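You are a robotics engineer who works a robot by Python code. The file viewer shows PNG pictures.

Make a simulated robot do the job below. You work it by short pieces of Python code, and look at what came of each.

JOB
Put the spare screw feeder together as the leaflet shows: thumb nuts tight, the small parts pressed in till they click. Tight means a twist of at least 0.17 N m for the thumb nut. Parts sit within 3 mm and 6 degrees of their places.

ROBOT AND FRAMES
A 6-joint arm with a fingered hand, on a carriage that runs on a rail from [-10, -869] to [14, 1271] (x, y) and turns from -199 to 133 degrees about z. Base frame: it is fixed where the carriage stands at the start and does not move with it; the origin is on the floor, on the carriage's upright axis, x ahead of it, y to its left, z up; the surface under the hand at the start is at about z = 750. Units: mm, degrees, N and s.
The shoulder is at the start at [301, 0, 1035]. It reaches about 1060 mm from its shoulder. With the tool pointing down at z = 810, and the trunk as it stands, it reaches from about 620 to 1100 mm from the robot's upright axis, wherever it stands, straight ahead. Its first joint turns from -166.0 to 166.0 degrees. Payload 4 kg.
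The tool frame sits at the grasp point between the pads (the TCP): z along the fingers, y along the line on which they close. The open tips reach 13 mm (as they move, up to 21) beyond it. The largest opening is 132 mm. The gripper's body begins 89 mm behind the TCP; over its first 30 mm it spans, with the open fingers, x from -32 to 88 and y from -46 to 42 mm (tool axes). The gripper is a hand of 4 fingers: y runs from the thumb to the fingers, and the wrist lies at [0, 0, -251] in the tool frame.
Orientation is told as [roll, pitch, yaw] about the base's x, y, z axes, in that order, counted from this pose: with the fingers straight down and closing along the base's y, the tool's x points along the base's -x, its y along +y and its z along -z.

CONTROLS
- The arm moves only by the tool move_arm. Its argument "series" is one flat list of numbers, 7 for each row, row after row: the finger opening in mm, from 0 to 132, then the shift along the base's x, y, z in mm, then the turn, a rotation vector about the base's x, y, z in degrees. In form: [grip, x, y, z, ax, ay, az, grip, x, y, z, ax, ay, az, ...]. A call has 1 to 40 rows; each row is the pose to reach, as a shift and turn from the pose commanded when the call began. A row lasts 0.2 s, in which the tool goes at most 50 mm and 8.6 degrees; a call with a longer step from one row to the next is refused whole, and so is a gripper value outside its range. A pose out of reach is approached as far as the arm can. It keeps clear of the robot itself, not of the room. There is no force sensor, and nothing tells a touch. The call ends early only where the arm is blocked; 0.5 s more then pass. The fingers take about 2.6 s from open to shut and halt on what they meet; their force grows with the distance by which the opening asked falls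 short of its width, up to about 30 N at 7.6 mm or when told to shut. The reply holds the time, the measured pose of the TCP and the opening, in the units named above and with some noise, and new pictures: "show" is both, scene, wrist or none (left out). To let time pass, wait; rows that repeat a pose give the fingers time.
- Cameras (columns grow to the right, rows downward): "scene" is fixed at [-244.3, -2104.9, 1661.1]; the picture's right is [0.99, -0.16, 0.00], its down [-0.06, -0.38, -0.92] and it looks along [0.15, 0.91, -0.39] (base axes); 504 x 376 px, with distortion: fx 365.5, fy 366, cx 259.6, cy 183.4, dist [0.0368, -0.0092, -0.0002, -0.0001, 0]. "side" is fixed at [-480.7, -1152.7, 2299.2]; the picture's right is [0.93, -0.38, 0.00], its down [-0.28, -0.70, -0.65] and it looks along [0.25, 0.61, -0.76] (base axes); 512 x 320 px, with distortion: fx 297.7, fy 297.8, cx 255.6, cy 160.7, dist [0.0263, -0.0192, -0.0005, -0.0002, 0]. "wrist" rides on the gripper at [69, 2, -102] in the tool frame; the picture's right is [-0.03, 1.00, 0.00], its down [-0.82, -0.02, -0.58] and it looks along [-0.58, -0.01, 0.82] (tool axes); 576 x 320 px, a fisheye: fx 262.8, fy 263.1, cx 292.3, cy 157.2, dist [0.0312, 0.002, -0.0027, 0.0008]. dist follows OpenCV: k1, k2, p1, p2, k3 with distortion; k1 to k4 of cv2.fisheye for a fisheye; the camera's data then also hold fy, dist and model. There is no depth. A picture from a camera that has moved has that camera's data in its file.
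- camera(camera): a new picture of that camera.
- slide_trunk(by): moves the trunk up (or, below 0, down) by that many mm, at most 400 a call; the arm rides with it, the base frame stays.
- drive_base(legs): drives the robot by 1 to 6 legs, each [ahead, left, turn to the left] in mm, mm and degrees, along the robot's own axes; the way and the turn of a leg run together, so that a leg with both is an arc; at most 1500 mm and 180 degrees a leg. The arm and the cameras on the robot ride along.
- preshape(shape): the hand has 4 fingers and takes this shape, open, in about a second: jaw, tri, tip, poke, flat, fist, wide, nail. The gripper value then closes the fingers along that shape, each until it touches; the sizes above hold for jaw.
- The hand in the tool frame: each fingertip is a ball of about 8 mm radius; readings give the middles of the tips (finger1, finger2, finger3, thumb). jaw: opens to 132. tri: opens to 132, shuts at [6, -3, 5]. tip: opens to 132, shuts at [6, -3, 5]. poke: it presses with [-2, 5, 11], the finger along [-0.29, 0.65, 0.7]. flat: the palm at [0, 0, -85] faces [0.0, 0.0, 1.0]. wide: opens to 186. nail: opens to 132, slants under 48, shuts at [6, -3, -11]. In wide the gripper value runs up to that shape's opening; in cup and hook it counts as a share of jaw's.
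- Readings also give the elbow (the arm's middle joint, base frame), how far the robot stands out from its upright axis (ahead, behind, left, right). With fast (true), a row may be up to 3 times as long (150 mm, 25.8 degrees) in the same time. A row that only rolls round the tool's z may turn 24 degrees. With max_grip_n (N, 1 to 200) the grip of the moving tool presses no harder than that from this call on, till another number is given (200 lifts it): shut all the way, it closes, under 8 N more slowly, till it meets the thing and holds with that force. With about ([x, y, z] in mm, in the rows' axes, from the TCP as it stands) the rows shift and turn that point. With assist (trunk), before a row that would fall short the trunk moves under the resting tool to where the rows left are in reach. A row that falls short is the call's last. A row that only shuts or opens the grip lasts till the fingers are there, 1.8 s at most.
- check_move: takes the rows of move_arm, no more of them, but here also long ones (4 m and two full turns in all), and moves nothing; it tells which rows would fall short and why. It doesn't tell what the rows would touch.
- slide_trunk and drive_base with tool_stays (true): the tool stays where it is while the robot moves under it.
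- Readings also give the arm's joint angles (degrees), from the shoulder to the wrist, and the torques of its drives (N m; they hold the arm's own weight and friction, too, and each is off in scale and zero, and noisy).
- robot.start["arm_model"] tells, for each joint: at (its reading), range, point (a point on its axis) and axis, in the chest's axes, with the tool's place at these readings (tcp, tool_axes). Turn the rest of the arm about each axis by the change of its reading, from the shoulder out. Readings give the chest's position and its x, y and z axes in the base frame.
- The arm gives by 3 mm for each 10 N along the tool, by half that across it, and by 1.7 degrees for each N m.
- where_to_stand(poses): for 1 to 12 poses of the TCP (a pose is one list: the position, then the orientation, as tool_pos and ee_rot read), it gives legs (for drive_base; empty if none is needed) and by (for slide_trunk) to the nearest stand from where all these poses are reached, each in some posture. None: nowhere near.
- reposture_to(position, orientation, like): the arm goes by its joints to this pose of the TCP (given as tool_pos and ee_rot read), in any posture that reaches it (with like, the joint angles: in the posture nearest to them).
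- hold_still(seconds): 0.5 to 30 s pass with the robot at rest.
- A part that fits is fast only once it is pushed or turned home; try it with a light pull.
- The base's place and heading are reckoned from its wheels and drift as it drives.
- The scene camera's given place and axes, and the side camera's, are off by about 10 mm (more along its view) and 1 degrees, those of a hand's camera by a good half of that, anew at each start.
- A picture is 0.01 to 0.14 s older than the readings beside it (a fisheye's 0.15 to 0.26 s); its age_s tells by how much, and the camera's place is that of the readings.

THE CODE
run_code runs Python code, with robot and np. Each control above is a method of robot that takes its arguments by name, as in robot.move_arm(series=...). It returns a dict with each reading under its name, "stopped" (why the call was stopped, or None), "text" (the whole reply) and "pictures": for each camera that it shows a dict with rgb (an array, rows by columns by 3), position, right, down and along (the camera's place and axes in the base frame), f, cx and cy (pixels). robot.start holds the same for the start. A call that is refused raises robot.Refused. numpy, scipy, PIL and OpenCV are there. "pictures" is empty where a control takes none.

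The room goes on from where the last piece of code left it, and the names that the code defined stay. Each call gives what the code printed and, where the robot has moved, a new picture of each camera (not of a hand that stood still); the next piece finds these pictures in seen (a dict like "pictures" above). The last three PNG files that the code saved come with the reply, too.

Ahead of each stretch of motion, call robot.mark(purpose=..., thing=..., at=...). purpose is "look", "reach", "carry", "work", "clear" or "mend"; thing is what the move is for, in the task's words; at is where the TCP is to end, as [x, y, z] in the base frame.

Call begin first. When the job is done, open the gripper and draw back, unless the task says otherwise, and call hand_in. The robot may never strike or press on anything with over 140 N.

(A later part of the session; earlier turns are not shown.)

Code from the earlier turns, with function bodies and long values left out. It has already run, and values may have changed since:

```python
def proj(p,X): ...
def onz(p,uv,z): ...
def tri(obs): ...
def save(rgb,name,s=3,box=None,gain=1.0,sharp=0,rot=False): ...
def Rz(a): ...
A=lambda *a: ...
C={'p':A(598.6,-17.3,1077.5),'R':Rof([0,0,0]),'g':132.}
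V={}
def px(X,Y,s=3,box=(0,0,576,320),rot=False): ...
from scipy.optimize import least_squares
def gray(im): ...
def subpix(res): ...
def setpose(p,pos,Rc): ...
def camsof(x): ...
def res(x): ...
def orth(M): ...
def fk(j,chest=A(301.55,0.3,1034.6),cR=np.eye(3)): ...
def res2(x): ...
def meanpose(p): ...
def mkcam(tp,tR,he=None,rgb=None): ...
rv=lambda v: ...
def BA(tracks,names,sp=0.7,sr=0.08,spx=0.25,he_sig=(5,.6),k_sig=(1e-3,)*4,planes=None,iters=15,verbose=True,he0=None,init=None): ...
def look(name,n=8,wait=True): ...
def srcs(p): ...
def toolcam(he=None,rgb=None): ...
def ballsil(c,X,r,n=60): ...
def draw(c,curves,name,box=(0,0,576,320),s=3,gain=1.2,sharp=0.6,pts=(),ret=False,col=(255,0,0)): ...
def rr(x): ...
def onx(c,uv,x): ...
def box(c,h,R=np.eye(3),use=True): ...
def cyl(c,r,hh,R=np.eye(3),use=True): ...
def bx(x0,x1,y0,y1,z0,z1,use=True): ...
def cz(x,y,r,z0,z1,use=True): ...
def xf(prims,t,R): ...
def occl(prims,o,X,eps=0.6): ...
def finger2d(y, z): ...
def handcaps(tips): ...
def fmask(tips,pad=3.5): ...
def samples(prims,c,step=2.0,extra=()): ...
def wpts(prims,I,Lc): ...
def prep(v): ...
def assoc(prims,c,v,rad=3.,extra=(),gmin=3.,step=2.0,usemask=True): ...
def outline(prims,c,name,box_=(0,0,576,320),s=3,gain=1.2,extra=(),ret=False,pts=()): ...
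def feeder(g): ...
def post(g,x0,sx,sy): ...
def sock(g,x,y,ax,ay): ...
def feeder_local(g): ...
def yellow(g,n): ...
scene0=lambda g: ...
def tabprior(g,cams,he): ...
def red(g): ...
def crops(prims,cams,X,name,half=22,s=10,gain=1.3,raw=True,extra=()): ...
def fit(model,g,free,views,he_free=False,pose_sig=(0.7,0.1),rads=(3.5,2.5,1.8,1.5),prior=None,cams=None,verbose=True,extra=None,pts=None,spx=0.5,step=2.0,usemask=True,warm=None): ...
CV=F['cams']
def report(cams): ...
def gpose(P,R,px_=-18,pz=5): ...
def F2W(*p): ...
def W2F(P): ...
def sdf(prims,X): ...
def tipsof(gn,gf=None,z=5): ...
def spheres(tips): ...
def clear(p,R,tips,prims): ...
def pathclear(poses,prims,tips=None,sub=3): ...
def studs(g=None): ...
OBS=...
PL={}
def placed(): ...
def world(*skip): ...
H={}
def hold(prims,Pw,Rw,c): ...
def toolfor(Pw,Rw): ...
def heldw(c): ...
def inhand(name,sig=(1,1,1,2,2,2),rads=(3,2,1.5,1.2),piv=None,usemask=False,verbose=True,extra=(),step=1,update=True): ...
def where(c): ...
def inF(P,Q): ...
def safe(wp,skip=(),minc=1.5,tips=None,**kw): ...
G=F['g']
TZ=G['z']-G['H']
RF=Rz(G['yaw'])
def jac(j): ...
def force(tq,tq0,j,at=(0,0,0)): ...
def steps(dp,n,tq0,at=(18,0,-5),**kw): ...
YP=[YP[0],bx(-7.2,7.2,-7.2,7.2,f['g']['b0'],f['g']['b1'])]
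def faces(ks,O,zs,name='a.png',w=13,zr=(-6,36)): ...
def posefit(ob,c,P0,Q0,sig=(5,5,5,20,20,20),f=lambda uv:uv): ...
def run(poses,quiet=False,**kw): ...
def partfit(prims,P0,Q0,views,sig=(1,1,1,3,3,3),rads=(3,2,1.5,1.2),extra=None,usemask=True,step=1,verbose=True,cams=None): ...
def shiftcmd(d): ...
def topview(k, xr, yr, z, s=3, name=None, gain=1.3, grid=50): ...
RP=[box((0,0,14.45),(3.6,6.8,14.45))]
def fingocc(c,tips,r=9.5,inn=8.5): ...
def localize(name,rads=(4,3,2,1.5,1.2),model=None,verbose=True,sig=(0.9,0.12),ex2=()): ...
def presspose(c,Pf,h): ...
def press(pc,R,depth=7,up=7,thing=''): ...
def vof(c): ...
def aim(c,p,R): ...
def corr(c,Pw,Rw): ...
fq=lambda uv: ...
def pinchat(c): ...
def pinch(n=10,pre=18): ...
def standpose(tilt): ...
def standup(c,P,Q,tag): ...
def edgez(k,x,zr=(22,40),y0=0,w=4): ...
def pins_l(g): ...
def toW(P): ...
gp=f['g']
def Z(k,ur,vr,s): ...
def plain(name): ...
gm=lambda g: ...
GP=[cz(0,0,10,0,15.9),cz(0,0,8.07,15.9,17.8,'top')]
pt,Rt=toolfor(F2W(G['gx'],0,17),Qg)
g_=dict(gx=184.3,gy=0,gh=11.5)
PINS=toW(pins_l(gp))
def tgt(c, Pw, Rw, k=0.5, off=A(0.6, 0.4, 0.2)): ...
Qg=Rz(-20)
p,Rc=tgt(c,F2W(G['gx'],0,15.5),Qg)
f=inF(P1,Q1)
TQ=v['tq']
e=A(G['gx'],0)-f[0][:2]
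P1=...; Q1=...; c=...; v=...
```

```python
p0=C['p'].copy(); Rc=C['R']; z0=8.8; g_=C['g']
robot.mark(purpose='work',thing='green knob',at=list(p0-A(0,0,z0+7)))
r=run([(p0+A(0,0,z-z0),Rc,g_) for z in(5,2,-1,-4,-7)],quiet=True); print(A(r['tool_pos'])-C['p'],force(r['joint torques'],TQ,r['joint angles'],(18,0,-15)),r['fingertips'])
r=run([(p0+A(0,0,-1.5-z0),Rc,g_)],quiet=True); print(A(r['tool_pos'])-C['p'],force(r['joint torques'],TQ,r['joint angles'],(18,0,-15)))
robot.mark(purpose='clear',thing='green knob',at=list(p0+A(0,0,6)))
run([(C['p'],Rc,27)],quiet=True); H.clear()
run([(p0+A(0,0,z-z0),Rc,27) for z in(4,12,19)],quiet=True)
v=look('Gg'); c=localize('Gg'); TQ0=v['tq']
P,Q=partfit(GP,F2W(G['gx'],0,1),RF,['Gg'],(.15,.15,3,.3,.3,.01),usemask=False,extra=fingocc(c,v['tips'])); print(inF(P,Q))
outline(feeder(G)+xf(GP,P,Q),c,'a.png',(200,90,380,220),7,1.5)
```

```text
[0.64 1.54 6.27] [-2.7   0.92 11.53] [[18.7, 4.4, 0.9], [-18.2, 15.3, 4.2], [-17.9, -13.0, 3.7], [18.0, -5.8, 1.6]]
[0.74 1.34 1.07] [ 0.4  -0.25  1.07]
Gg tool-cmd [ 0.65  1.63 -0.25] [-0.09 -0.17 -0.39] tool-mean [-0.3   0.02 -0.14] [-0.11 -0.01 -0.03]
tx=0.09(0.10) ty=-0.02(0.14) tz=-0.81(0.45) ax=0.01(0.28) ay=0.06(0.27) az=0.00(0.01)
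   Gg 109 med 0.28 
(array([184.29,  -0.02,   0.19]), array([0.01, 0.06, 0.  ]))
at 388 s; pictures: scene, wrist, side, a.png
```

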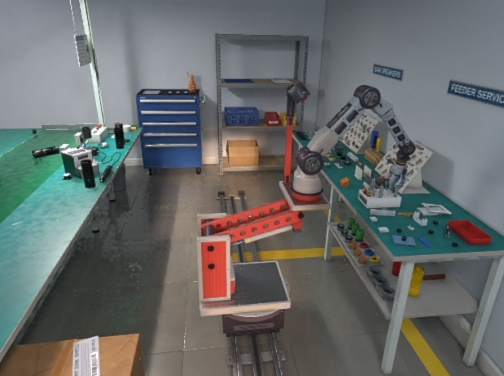

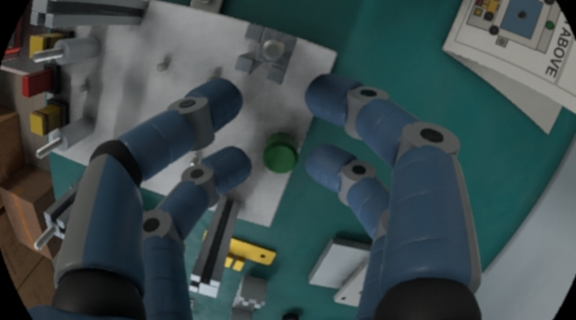

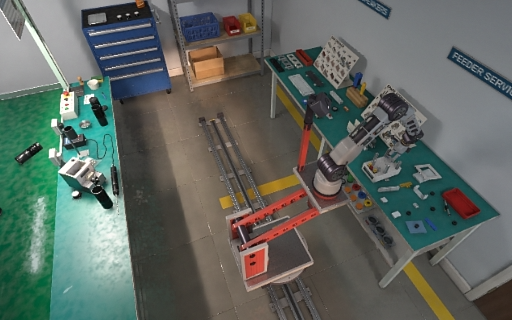

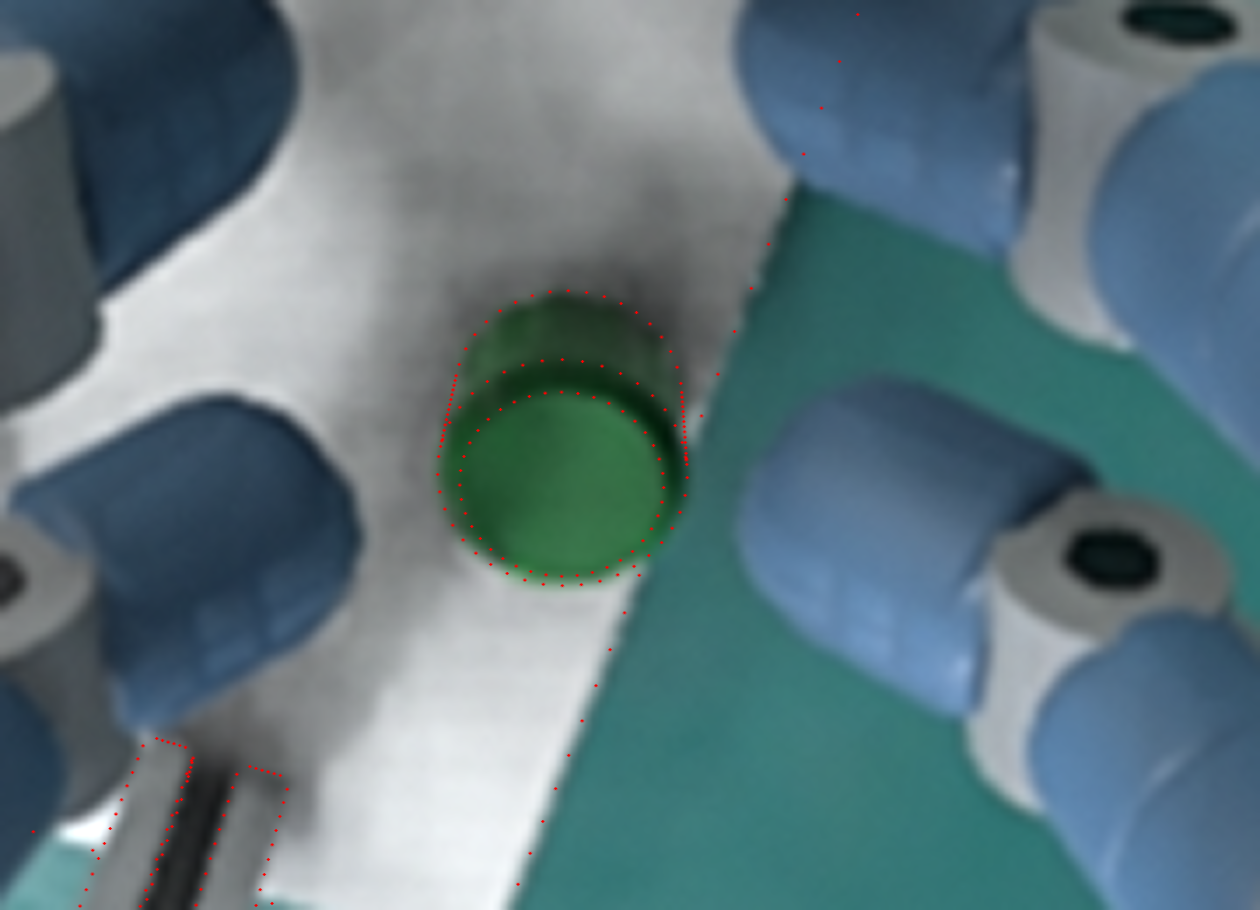

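```python
d=F2W(G['gx'],0,17.9+8)-pinchat(c); pc=C['p']+d+A(0,.4,0); Rc=C['R']; print(d)
robot.mark(purpose='work',thing='green knob',at=list(pc-A(0,0,9)))
run([(pc+A(0,0,5),Rc,13),(pc+A(0,0,5),Rc,0)],quiet=True)
r=press(pc,Rc,9.5,thing='green knob')
robot.mark(purpose='clear',thing='green knob',at=list(pc+A(0,0,30)))
run([(pc+A(0,0,z),Rc,g) for z,g in((-4,0),(3,0),(9,8),(14,18),(17,28))],quiet=True)
v=look('Gh'); c=localize('Gh')
P,Q=partfit(GP,F2W(G['gx'],0,1),RF,['Gh'],(.15,.15,3,.3,.3,.01),usemask=False,extra=fingocc(c,v['tips'])); print(inF(P,Q))
PL['green']=xf(GP,F2W(G['gx'],0,0),RF)
for k in('Gd','Gg','Gh'):
    P,Q=partfit(RP,F2W(G['rx'],0,1),RF,[k],(.1,.1,3,.2,.2,.2),usemask=False,extra=feeder(G),verbose=False); s=[inF(P,Q)[0][2]]
    for y in(-1,1): P,Q=partfit(YP,F2W(G['sx'],y*G['sy'],1),RF,[k],(.1,.1,3,.2,.2,.2),usemask=False,extra=feeder(G),verbose=False); s.append(inF(P,Q)[0][2])
    print(k,'levels red, yellow-, yellow+',np.round(s,2))
outline(feeder(G)+placed(),c,'a.png',(0,0,576,320),3,1.4)
```

```text
[ 1.17 -1.43 -2.72]
green knob [ 1.17  2.67 11.19] [-5.62  3.46 21.74]
Gh tool-cmd [ 1.27 -0.14  0.72] [-0.07 -0.13 -0.37] tool-mean [-0.54 -0.47 -0.13] [-0.07  0.04 -0.06]
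tx=0.06(0.10) ty=-0.02(0.14) tz=-1.10(0.53) ax=0.01(0.29) ay=0.05(0.28) az=0.00(0.01)
   Gh 105 med 0.31 
(array([184.26,  -0.02,  -0.1 ]), array([0.01, 0.05, 0.  ]))
Gd levels red, yellow-, yellow+ [-0.05  1.52  1.21]
Gg levels red, yellow-, yellow+ [-0.2   1.29  1.17]
Gh levels red, yellow-, yellow+ [-0.2   1.37  1.22]
at 393 s; pictures: scene, wrist, side, a.png
```

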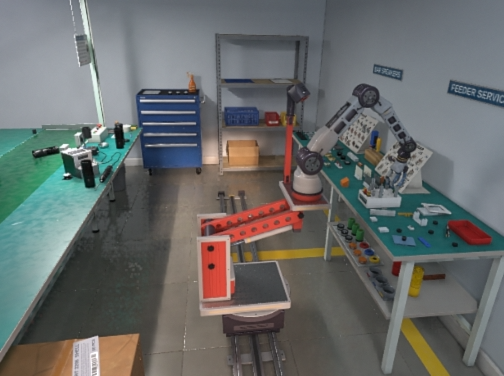

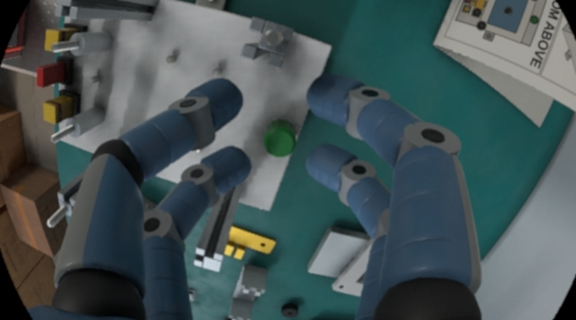

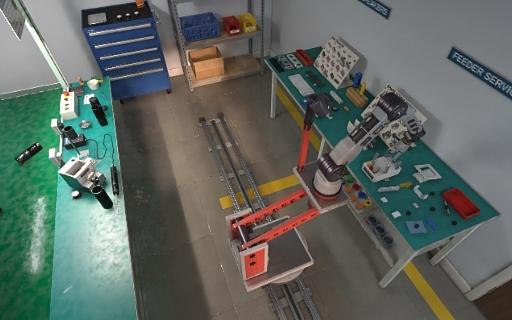

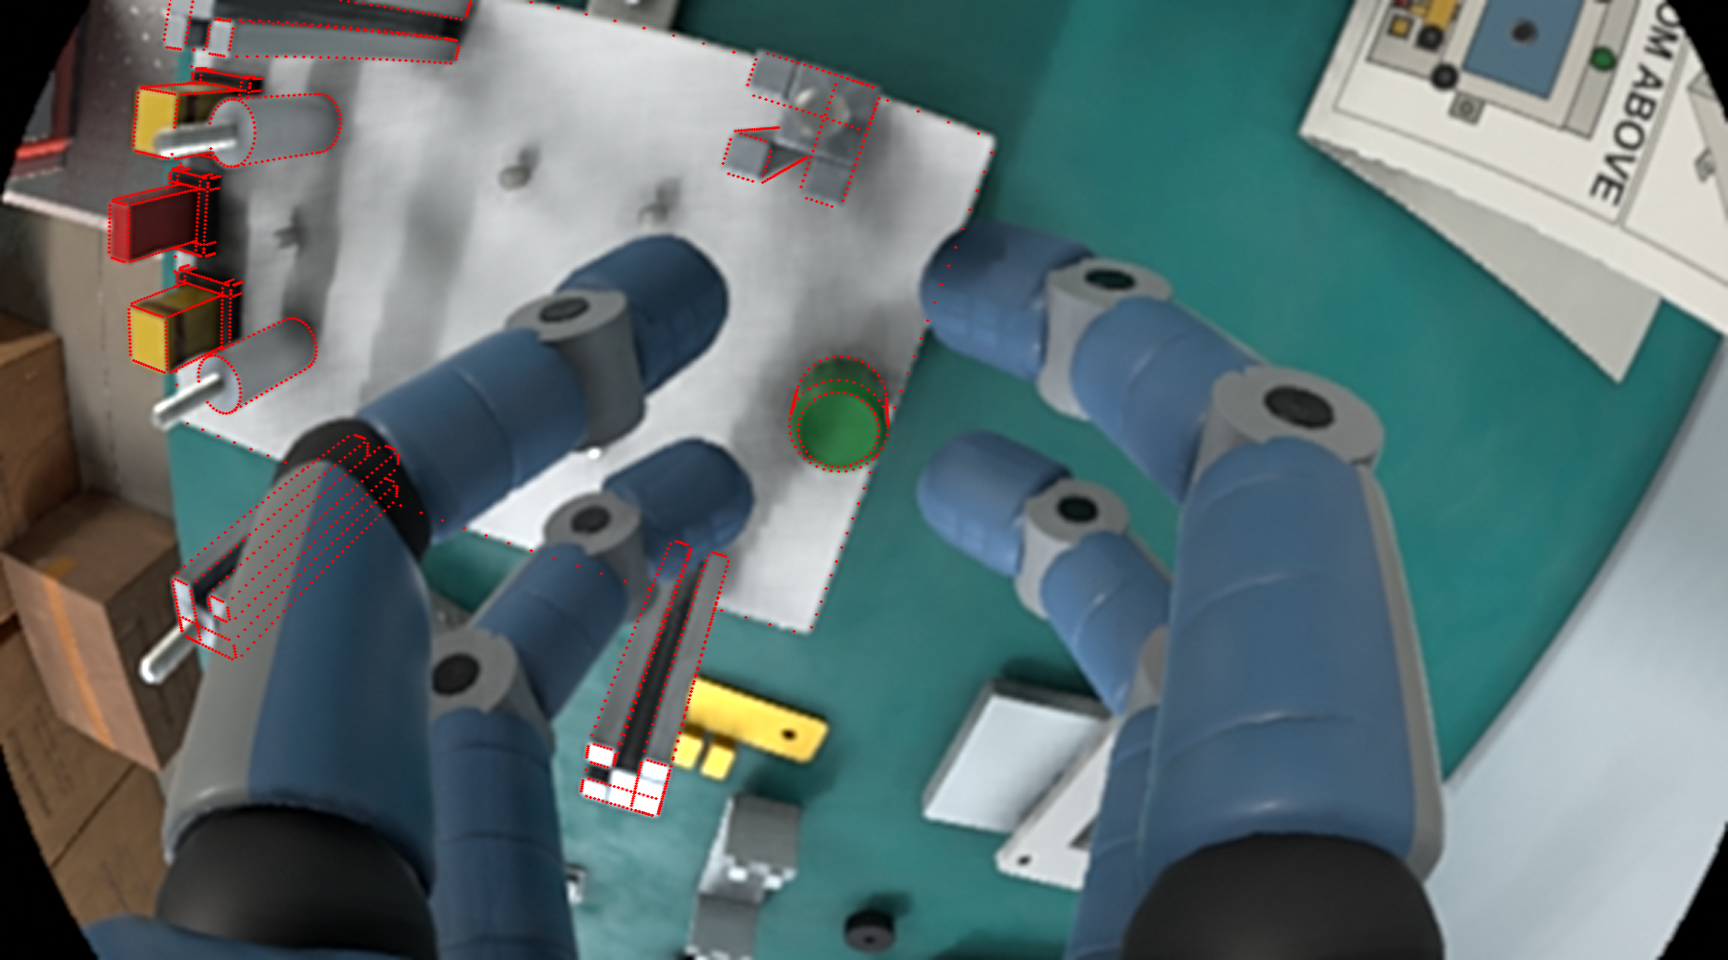

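```python
crops(feeder(G),[CV[k] for k in['Yo','A2','A3','Y1e']],F2W(G['sx'],G['sy']*.6,3),'a.png',half=34,s=7,gain=2.2)
ks=['Yf','Yo','Yl','Rv','A1','A2']
crops([],[CV[k] for k in ks[:4]],(640,-35,775),'b.png',half=50,s=4.5 if False else 5,gain=1.1)
ks2=[k for k in CV if 10<proj(CV[k],A(890,-5,770))[0]<566 and 10<proj(CV[k],A(890,-5,770))[1]<310]; print(ks2)
crops([],[CV[k] for k in ['w0','A1','A2','Yf','Y1a']],(890,-5,770),'c.png',half=28,s=7,gain=1.1)
```

```text
['A1', 'A2', 'w0', 'Y1c', 'Y1d', 'Y1e', 'Y1f', 'Y1g', 'Y1h', 'Y1i', 'Y1j', 'Y1k', 'Y1l', 'Y1m', 'Y1n', 'Y1o', 'Y1p', 'Y1q', 'Y1r', 'Y1s', 'Y1t', 'Y1u', 'Y1v', 'Y1w', 'Y1x', 'Y1y', 'Y1z', 'Z1', 'Z2', 'Z3', 'Z4', 'Z5', 'Z6', 'Z7', 'Z8', 'Z9', 'Y2d', 'Y2e', 'Y2f', 'Y2g0', 'Y2g1', 'Y2g2', 'Y2h', 'Z10', 'Z11', 'Z12', 'Z130', 'Z131', 'Z132', 'Z14', 'Z15', 'Z16', 'Rd', 'Re', 'Rf', 'Rg', 'Rh', 'Ri', 'Rj', 'Rk', 'Rl', 'Ya', 'Yb', 'Yc', 'Yg', 'Yh', 'Yi', 'Yj', 'Yk', 'Yl', 'Ym', 'Yn', 'Yr', 'Ys', 'Yt', 'Yu', 'Rq', 'Rr', 'Rs', 'Rt', 'Ru', 'Rv']
at 393 s; pictures: a.png, b.png, c.png
```

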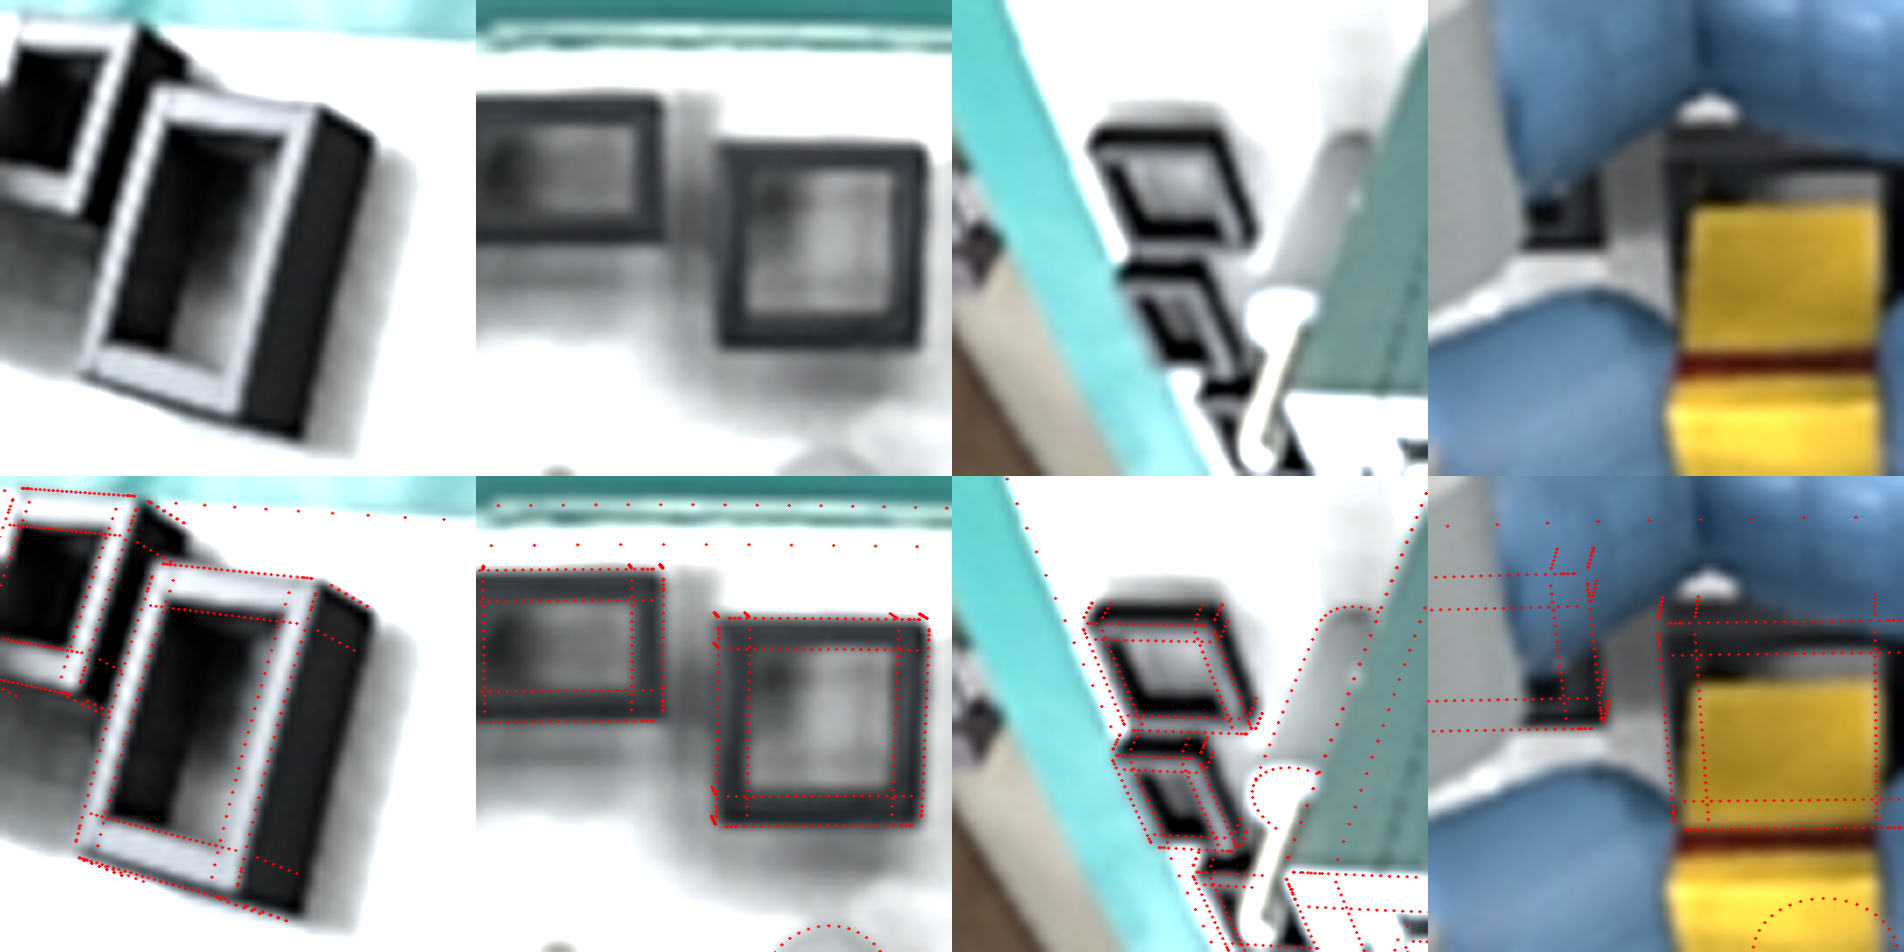

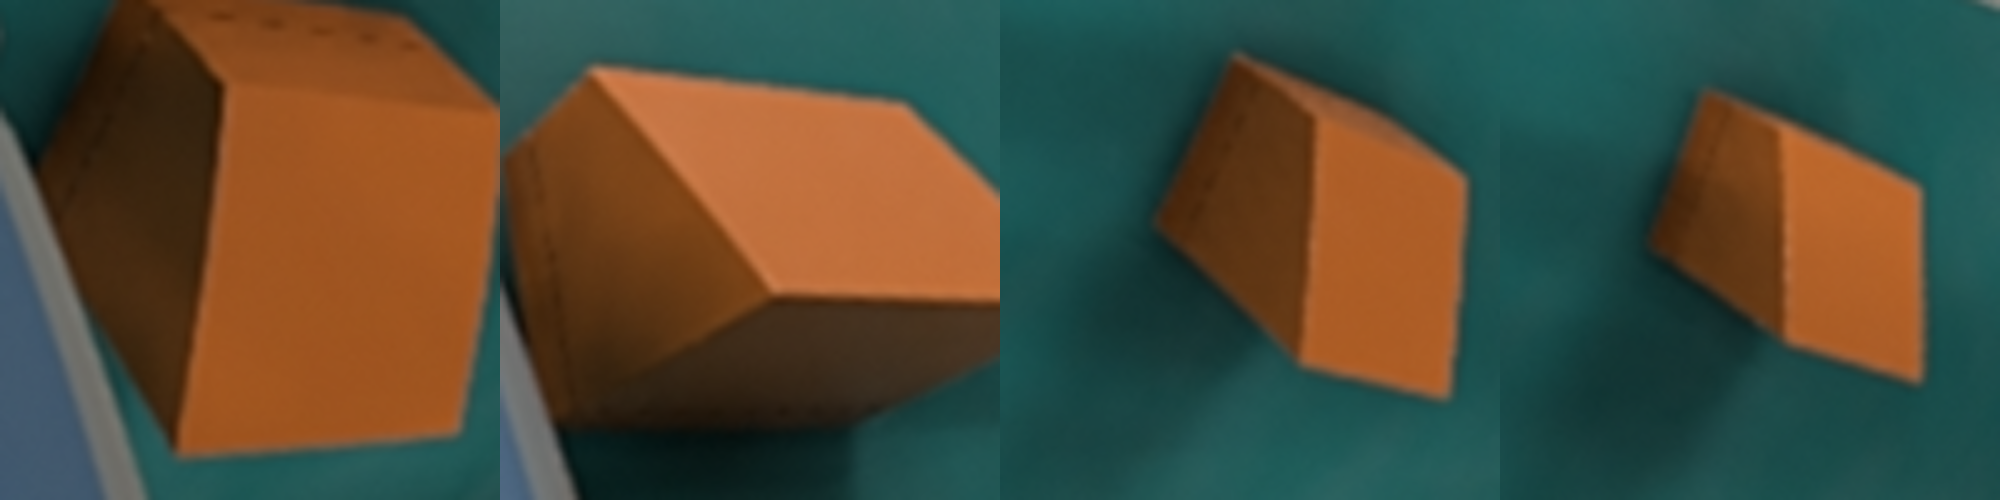

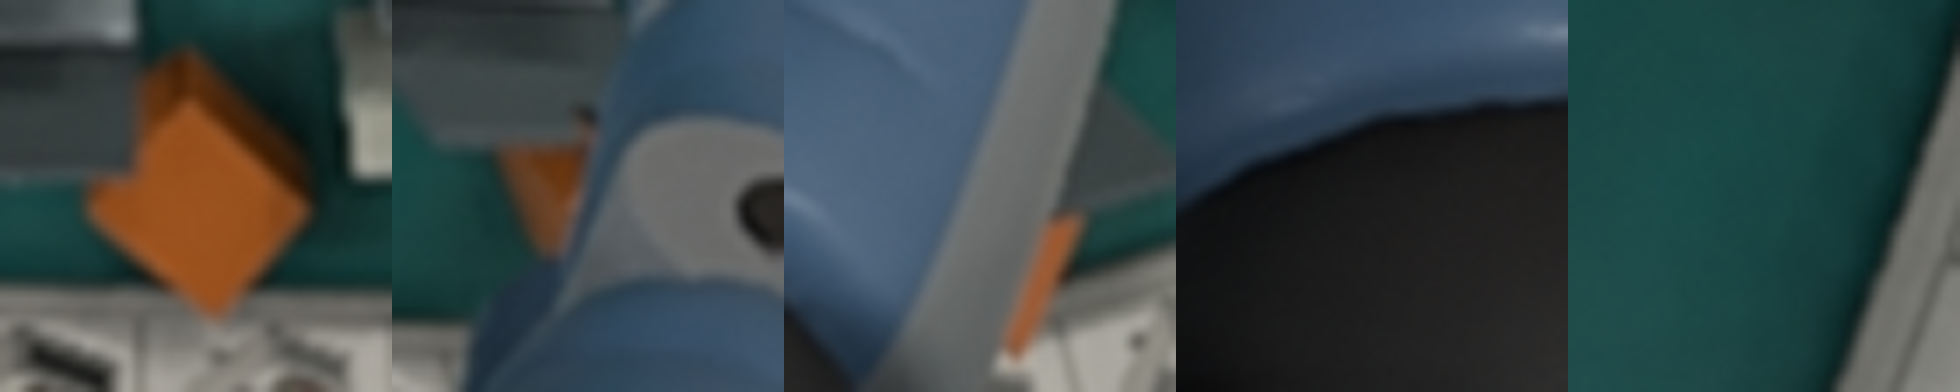

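```python
def bm(g): return [box((g['x'],g['y'],g['z0']+g['h']/2),(g['a'],g['b'],g['h']/2),Rz(g['yaw']))]
print('red on bench'); g_=dict(x=695.7,y=-527.9,z0=TZ,h=28.9,a=3.6,b=6.8,yaw=-1)
f=fit(bm,g_,['x','y','z0','h','a','b','yaw'],['Rn','Ro','Yg','Yl','Yk','Yr','Yu'],cams=CV,rads=(1.5,1.2),step=1,usemask=False,extra=lambda k:fingocc(CV[k],V[k]['tips']))
print('yellow on bench'); g_=dict(x=623.88,y=-160.97,z0=TZ,h=25,a=7.15,b=7.15,yaw=-1)
f=fit(bm,g_,['x','y','h','a','b','yaw'],['Yp'],cams=CV,rads=(1.5,1.2),step=1,usemask=False)
g_=dict(x=G['y2x'],y=G['y2y'],z0=TZ,h=25,a=7.15,b=7.15,yaw=G['y2a'])
f=fit(bm,g_,['x','y','z0','h','a','b','yaw'],['Y2a','Y2b','A3','A2'],cams=CV,rads=(2,1.5,1.2),step=1,usemask=False,extra=lambda k:feeder(G)+fingocc(CV[k],V[k]['tips']))
for nm,(x,y,h,a,b) in dict(red=(G['rx'],0,29,3.6,6.8),ym=(G['sx'],-G['sy'],26.3,7.15,7.15),yp=(G['sx'],G['sy'],26.3,7.15,7.15)).items():
    g_=dict(x=x,y=y,z0=0,h=h,a=a,b=b,yaw=0); print(nm)
    f=fit(lambda g:toW(bm(g)),g_,['x','y','h','a','b'],['Rv','Gd','Gg','Gh']+(['Yp'] if nm=='ym' else []),cams=CV,rads=(1.5,1.2),step=1,usemask=False,extra=lambda k:feeder(G)+fingocc(CV[k],V[k]['tips']))
```

```text
red on bench
x=695.48(0.09) y=-527.85(0.06) z0=751.06(0.26) h=28.14(0.28) a=3.64(0.07) b=6.77(0.05) yaw=0.52(0.67)
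   Rn 144 med 0.22 
   Ro 131 med 0.3 
   Yg 78 med 0.2 
   Yl 66 med 0.24 
   Yk 80 med 0.19 
   Yr 69 med 0.22 
   Yu 67 med 0.15 
yellow on bench
x=623.47(0.24) y=-160.93(0.08) h=25.46(0.33) a=7.12(0.13) b=7.10(0.06) yaw=-0.89(0.73)
   Yp 120 med 0.06 
x=895.27(0.06) y=-277.44(0.17) z0=750.06(0.54) h=25.78(0.51) a=6.85(0.05) b=6.94(0.10) yaw=-4.67(0.56)
   Y2a 153 med 0.21 
   Y2b 140 med 0.21 
   A3 78 med 0.26 
   A2 39 med 0.32 
red
x=9.54(0.13) y=0.01(0.07) h=28.94(0.13) a=3.55(0.11) b=6.82(0.06)
   Rv 115 med 0.35 
   Gd 80 med 0.18 
   Gg 82 med 0.19 
   Gh 76 med 0.16 
ym
x=16.88(0.09) y=-26.17(0.07) h=26.12(0.10) a=6.82(0.10) b=6.92(0.07)
   Rv 66 med 0.27 
   Gd 76 med 0.22 
   Gg 83 med 0.24 
   Gh 84 med 0.22 
   Yp 90 med 0.34 
yp
x=17.07(0.15) y=25.82(0.06) h=26.33(0.15) a=6.88(0.13) b=7.12(0.06)
   Rv 72 med 0.24 
   Gd 58 med 0.13 
   Gg 75 med 0.19 
   Gh 79 med 0.19
at 393 s; pictures: none, as the robot has not moved
```

```python
for k in('w1','w2','walls','leaf','rail','blocks'): print(k,[(p[1].round(0).tolist(),p[2].round(0).tolist()) for p in OBS[k]])
save(V['w0']['rgb'],'a.png',3,gain=1.3); print(CV['w0']['position'])
save(V['Yo']['rgb'],'b.png',8,box=(430,130,576,250))
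```

```text
w1 [([640.0, -34.0, 773.0], [25.0, 28.0, 22.0])]
w2 [([890.0, -5.0, 773.0], [35.0, 35.0, 22.0])]
walls [([776.0, -62.0, 788.0], [2.0, 42.0, 38.0]), ([776.0, -61.0, 759.0], [14.0, 41.0, 9.0]), ([836.0, -64.0, 788.0], [2.0, 42.0, 38.0]), ([836.0, -63.0, 759.0], [14.0, 41.0, 9.0]), ([780.0, 88.0, 788.0], [10.0, 52.0, 38.0]), ([839.0, 85.0, 788.0], [11.0, 55.0, 38.0])]
leaf [([1040.0, 9.0, 882.0], [220.0, 170.0, 10.0])]
rail [([695.0, -443.0, 764.0], [67.0, 8.0, 14.0])]
blocks [([622.0, -495.0, 756.0], [16.0, 17.0, 6.0]), ([622.0, -604.0, 757.0], [24.0, 18.0, 7.0]), ([773.0, -596.0, 758.0], [13.0, 14.0, 8.0]), ([853.0, -538.0, 771.0], [15.0, 44.0, 21.0]), ([982.0, -442.0, 757.0], [68.0, 38.0, 7.0]), ([1020.0, -702.0, 771.0], [55.0, 98.0, 21.0])]
[ 535.13   -9.51 1179.75]
at 393 s; pictures: a.png, b.png
```

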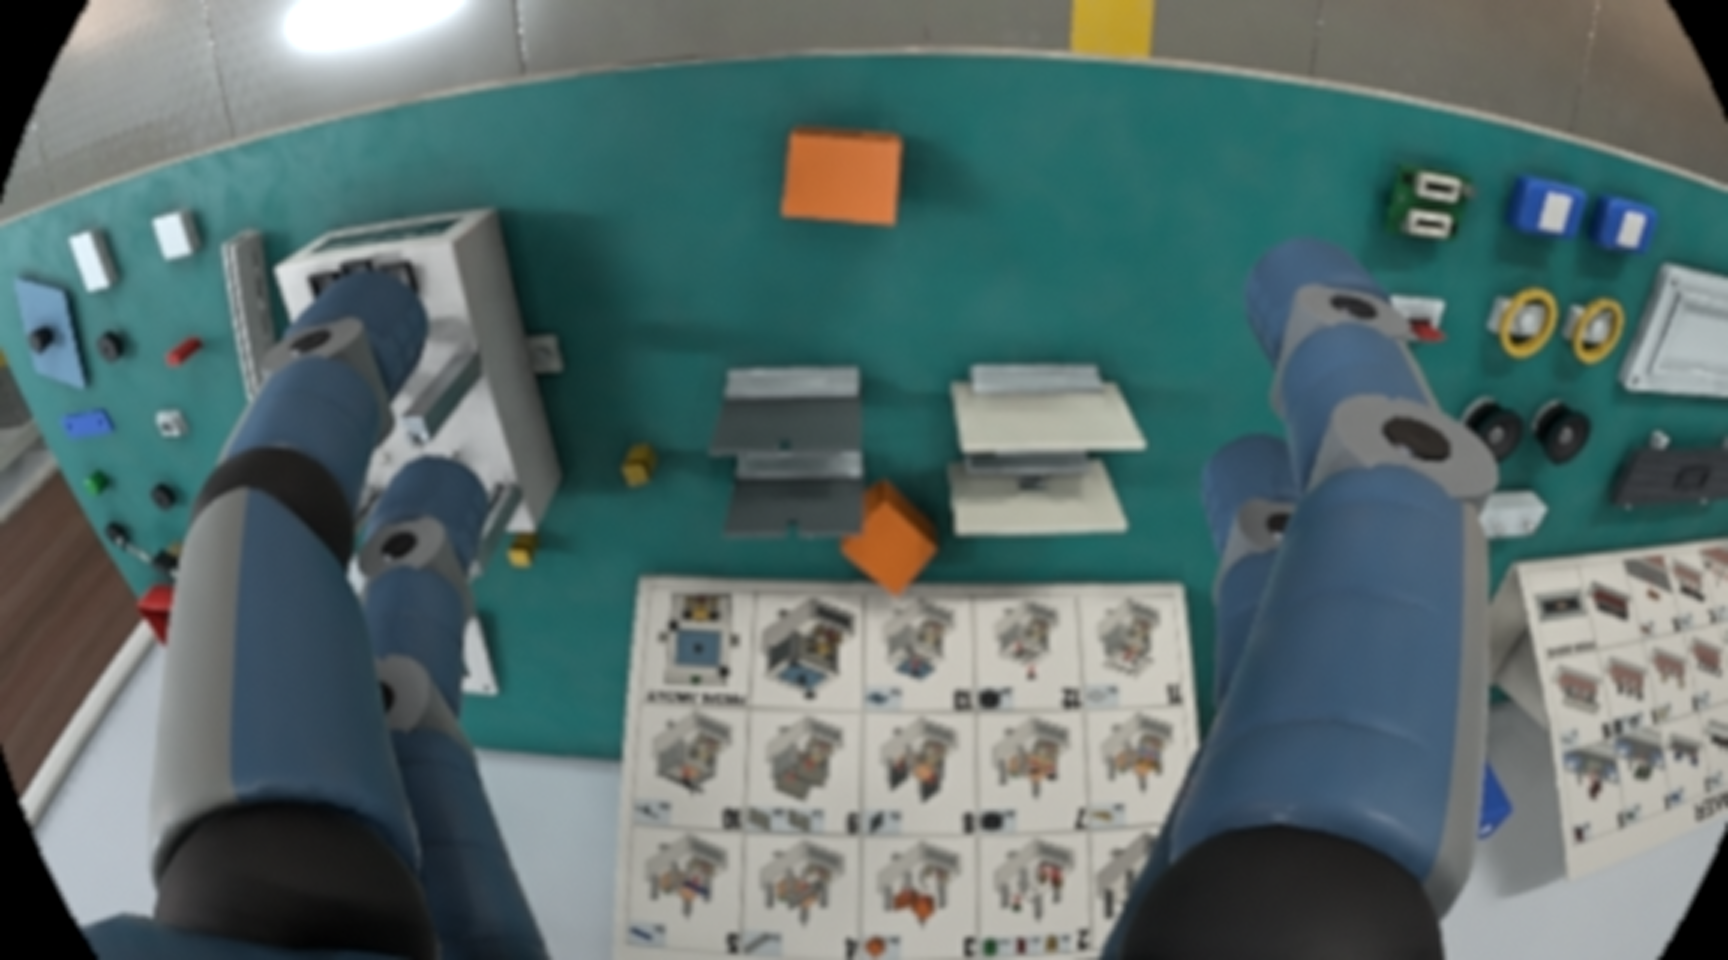

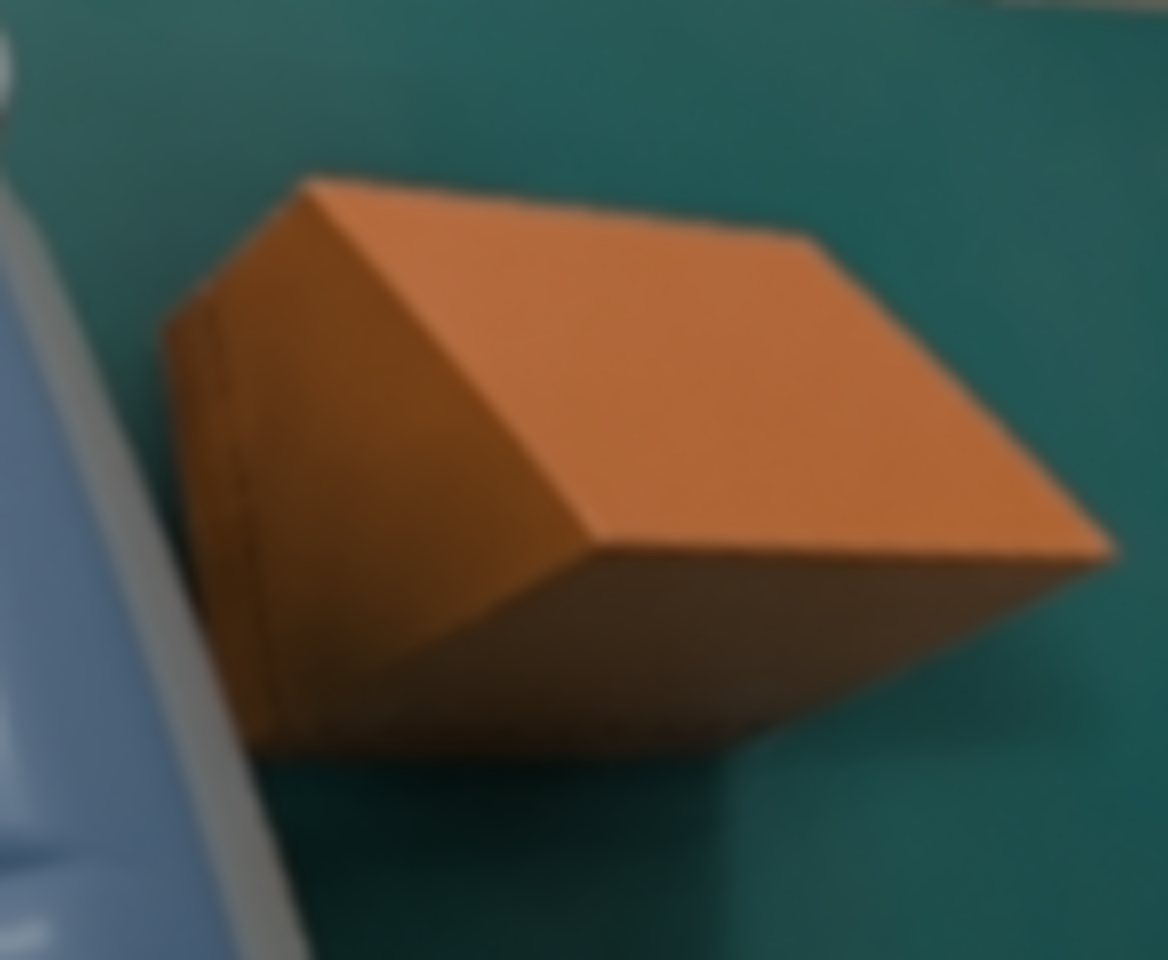

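```python
_samples0,_occl0,_sdf0=samples,occl,sdf
def wplane(h,rho):
    n=A(0,-(1-rho)*h[2],h[1]); n/=np.linalg.norm(n); return n,n@A(0,h[1],h[2])
def occl(prims,o,X,eps=0.6):
    hit=_occl0([p for p in prims if p[0] in'bc'],o,X,eps)
    for k,c,h,Q,u in prims:
        if k!='w': continue
        d=X-o; L=np.linalg.norm(d,axis=1); d=d/L[:,None]@Q; ol=(o-c)@Q; n,d0=wplane(h,u)
        N=np.vstack([np.eye(3),-np.eye(3),n]); b=np.r_[h,h,d0]-.15; den=d@N.T; den=np.where(abs(den)<1e-9,1e-9,den); t=(b-N@ol)/den
        tn=np.where(den<0,t,-1e9).max(1); tf=np.where(den>0,t,1e9).min(1); hit|=(tn<tf)&(tf>0)&(tn<L-eps)
    return hit
def sdf(prims,X):
    out=_sdf0([('b',)+tuple(p[1:]) if p[0] in'we' else p for p in prims],X)
    for i,(k,c,h,Q,u) in enumerate(prims):
        if k=='w': n,d0=wplane(h,u); out[i]=np.maximum(out[i],(X-c)@Q@n-d0)
    return out
def samples(prims,c,step=2.0,extra=()):
    idx=[i for i,p in enumerate(prims) if p[0] in'bc' and p[4] is not False]; I=[];Lc=[];Tn=[]; o=c['position']
    if idx:
        a,b,t=_samples0([prims[i] for i in idx],c,step,[p for i,p in enumerate(prims) if i not in idx]+list(extra)); I+=[idx[i] for i in a]; Lc+=list(b); Tn+=list(t)
    J=[];L2=[];T2=[]
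    for i,(k,ce,h,Q,u) in enumerate(prims):
        if k!='e' or u is False: continue
        n=int(np.clip(2*h[2]/(step*max(1,np.linalg.norm(o-ce)/170)),1,30))
        for t in (np.arange(n)+.5)/n*2-1: J.append(i); L2.append(A(0,0,t*max(.3,1-.7/h[2]))); T2.append(Q[:,2])
    if J:
        ok=~occl(list(prims)+list(extra),o,wpts(prims,np.array(J),np.array(L2)))
        for j in np.where(ok)[0]: I.append(J[j]); Lc.append(L2[j]); Tn.append(T2[j])
    return np.array(I,int),np.array(Lc).reshape(-1,3),np.array(Tn).reshape(-1,3)
def edge(a,b):
    a,b=A(a),A(b); d=b-a; l=np.linalg.norm(d); z=d/l; x=np.cross(z,A(.3,.5,.81)); x/=np.linalg.norm(x)
    return ('e',(a+b)/2,A(1e-3,1e-3,l/2),np.stack([x,np.cross(z,x),z],1),True)
def wedge(g):
    L,W,h1,h2=g['L']/2,g['W']/2,g['h1'],g['h2']; P=[('w',A(0,0,h2/2),A(L,W,h2/2),np.eye(3),h1/h2)]; q=[(-W,0),(W,0),(W,h2),(-W,h1)]
    for i in range(4):
        P.append(edge((-L,*q[i]),(L,*q[i])))
        for s in(-L,L): P.append(edge((s,*q[i]),(s,*q[(i+1)%4])))
    return P
wm=lambda g:xf(wedge(g),A(g['x'],g['y'],TZ),Rz(g['yaw']))
# first guess from corners
o=lambda X,Y:px(X,Y,8,(430,130,576,250))
for nm,a,b in[('low-near',o(308,182),px(224,82,5,(0,0,0,0)))]: pass
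print([onz(CV['w0'],px(*u),z) for u,z in(((792,130),TZ+26),((902,138),TZ+26),((782,215),TZ+50),((896,226),TZ+50))])
print([tri([(CV['w0'],px(*u)),(CV['Yo'],o(*w))])[0] for u,w in(((792,132),(308,182)),((902,140),(808,238)),((782,215),(596,542)),((896,226),(1116,550)))])
```

```text
[array([612.44, -50.66, 776.1 ]), array([618.42,   4.67, 776.1 ]), array([650.56, -55.83, 800.1 ]), array([658.19,   0.46, 800.1 ])]
[array([614.31, -50.57, 774.25]), array([620.58,   5.07, 773.91]), array([651.5 , -56.24, 796.89]), array([658.52,   0.27, 796.35])]
at 393 s; pictures: none, as the robot has not moved
```

```python
gw=dict(x=636.2,y=-25.4,yaw=-96.5,L=56.3,W=38,h1=24,h2=46.5)
ks=['Yo','Yf','Yp','Yl','Rv','w0']
f=fit(wm,gw,list(gw),ks,cams=CV,rads=(5,3,2,1.5),step=2); gw=f['g']
f=fit(wm,gw,list(gw),ks,pose_sig=(.5,.08),warm=CV,rads=(2,1.5),step=2); gw=f['g']
crops(wm(gw),[f['cams'][k] for k in['Yo','Yf','Yl','w0']],A(gw['x'],gw['y'],775),'a.png',half=60,s=4,gain=1.2,raw=False)
WP=wedge(gw)
ps=[onz(CV['w0'],px(*u),z) for u,z in(((885,505),TZ+24),((936,547),TZ+24),((896,595),TZ+46.5),((841,547),TZ+46.5))]; print(ps)
save(V['w0']['rgb'],'b.png',16,box=(265,150,325,205),gain=1.4)
```

```text
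x=636.16(0.05) y=-24.77(0.13) yaw=-97.04(0.12) L=56.63(0.22) W=37.41(0.09) h1=23.96(0.14) h2=45.91(0.10)
   Yo 155 med 0.11 
   Yf 144 med 0.17 
   Yp 116 med 0.29 
   Yl 103 med 0.46 
   Rv 95 med 0.41 
   w0 48 med 0.69 
x=636.47(0.26) y=-24.98(0.34) yaw=-97.00(0.13) L=56.59(0.23) W=37.36(0.13) h1=24.19(0.22) h2=46.19(0.19)
   Yo 157 med 0.11 [-0.31 -0.23  0.07  0.   -0.01  0.01]
   Yf 145 med 0.13 [ 0.19 -0.4  -0.05 -0.    0.   -0.01]
   Yp 117 med 0.12 [-0.34  0.07 -0.2  -0.02  0.    0.02]
   Yl 104 med 0.16 [ 0.24 -0.03 -0.   -0.01 -0.01 -0.03]
   Rv 95 med 0.18 [ 0.23  0.26  0.26  0.03 -0.01 -0.02]
   w0 48 med 0.14 [-0.01  0.33 -0.04  0.04  0.    0.01]
[array([853.65,  -7.61, 774.1 ]), array([891.17,  26.74, 774.1 ]), array([914.05,  -1.37, 796.6 ]), array([869.63, -36.58, 796.6 ])]
at 393 s; pictures: a.png, b.png
```

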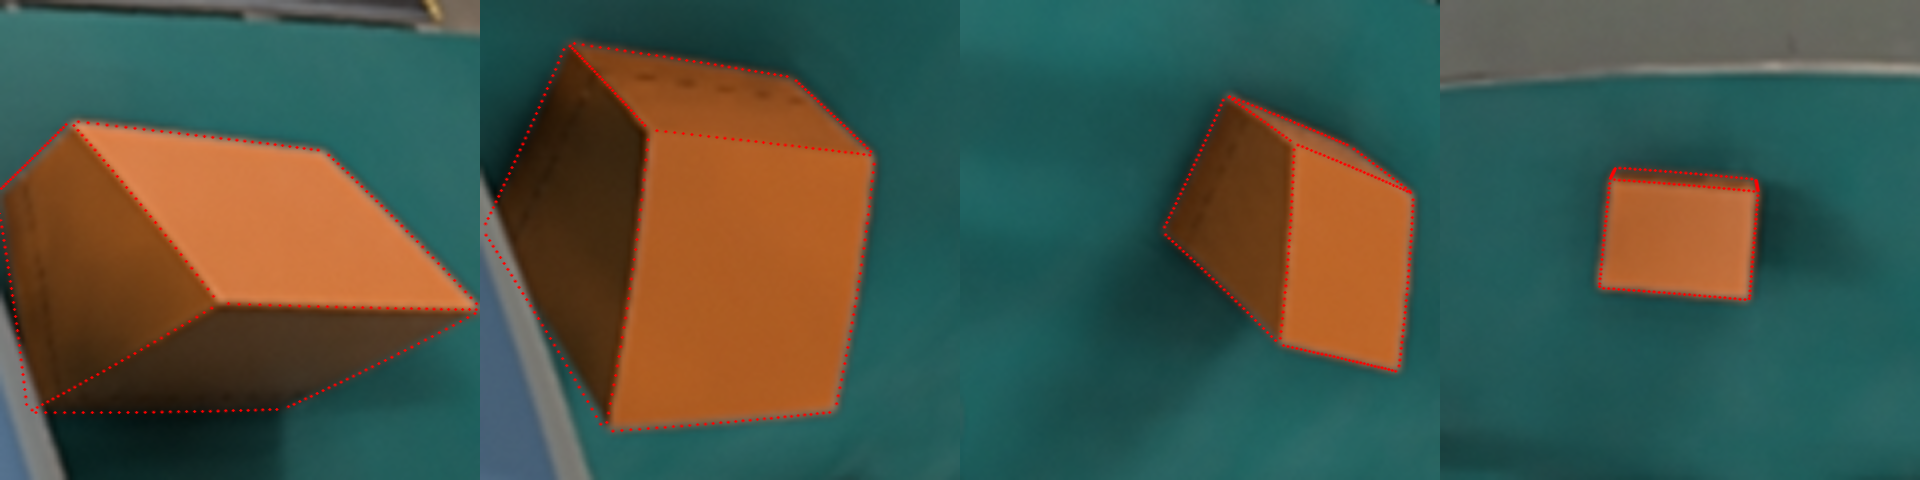

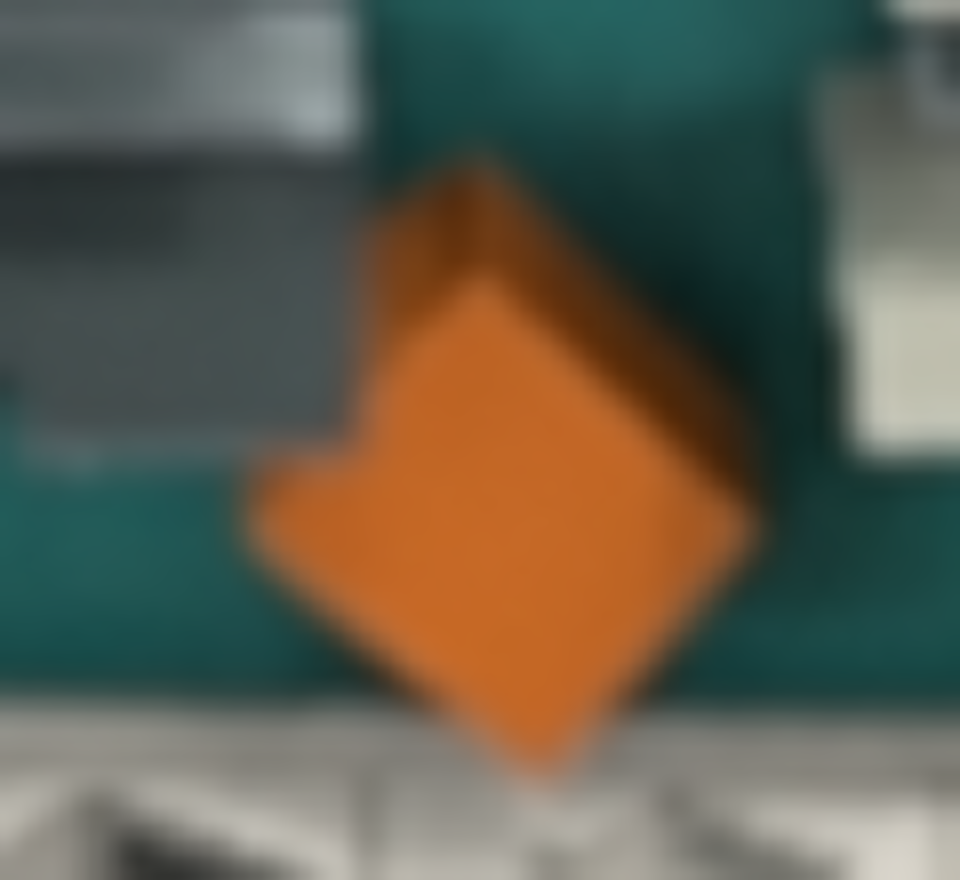

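```python
o=lambda X,Y:px(X,Y,16,(265,150,325,205))
top=[o(480,270),o(765,527),o(540,795),o(235,510)]; c0=CV['w0']
L_,W_=gw['L']/2,gw['W']/2; cs=[A(-L_,-W_,24.1),A(L_,-W_,24.1),A(L_,W_,46.1),A(-L_,W_,46.1)]
for sh in range(4):
  for sg in(1,-1):
    best=None
    for y0 in range(0,360,45):
        s=least_squares(lambda x:np.concatenate([proj(c0,A(x[0],x[1],TZ)+Rz(x[2])@cs[(sh+sg*i)%4])-top[i] for i in range(4)]),[885,-5,y0])
        if best is None or s.cost<best.cost: best=s
    print(sh,sg,best.x,round(best.cost,2))
ks=['Rv','Yl','Yr','A2','A1','w0']
crops([],[CV[k] for k in ks[:5]],(815,20,790),'a.png',half=60,s=3,gain=1.3)
for k in('L1','L2','L3','L4','L5','L5b'): print(k,V[k]['position'],proj(V[k],A(885,-5,775)))
```

```text
0 1 [883.69  -6.01  67.52] 549.61
0 -1 [882.14  -5.87 -34.16] 9.67
1 1 [884.29  -4.59  87.31] 661.14
1 -1 [882.    -4.87 218.07] 1.37
2 1 [ 883.95   -4.83 -141.13] 939.02
2 -1 [881.46  -5.68 136.65] 133.27
3 1 [885.65  -4.99 203.65] 1076.61
3 -1 [881.34  -5.15  46.75] 89.06
L1 [ 916.   150.8 1066. ] [149.78 -16.28]
L2 [923.7  93.  996.3] [ 121.37 -205.49]
L3 [863.8  91.  908.8] [108.23 -33.25]
L4 [ 915.9 -104.  1002.1] [ 439.87 -202.65]
L5 [ 852.  -108.3  916.7] [482.45 -43.74]
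L5b [ 852.2 -108.2  917.1] [481.94 -44.04]
at 393 s; pictures: a.png
```

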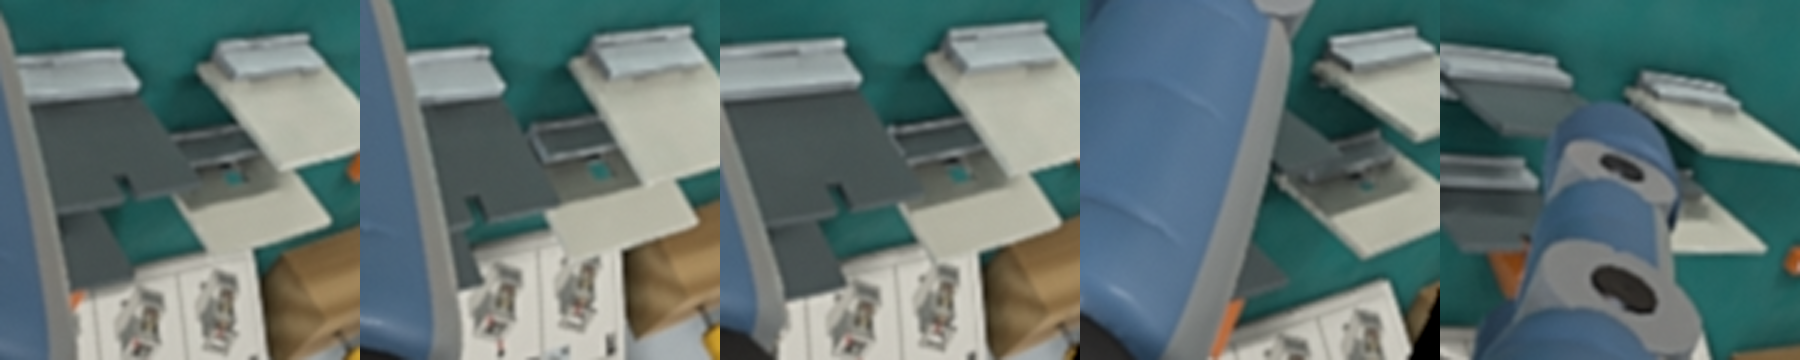

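```python
save(V['w0']['rgb'],'a.png',10,box=(230,112,390,190),gain=1.5,sharp=.5)
save(V['Yr']['rgb'],'b.png',10,box=(430,170,576,262),gain=1.7,sharp=.5)
save(V['Yi']['rgb'],'c.png',10,box=(450,160,576,262),gain=1.7,sharp=.5)
```

```text
at 393 s; pictures: a.png, b.png, c.png
```

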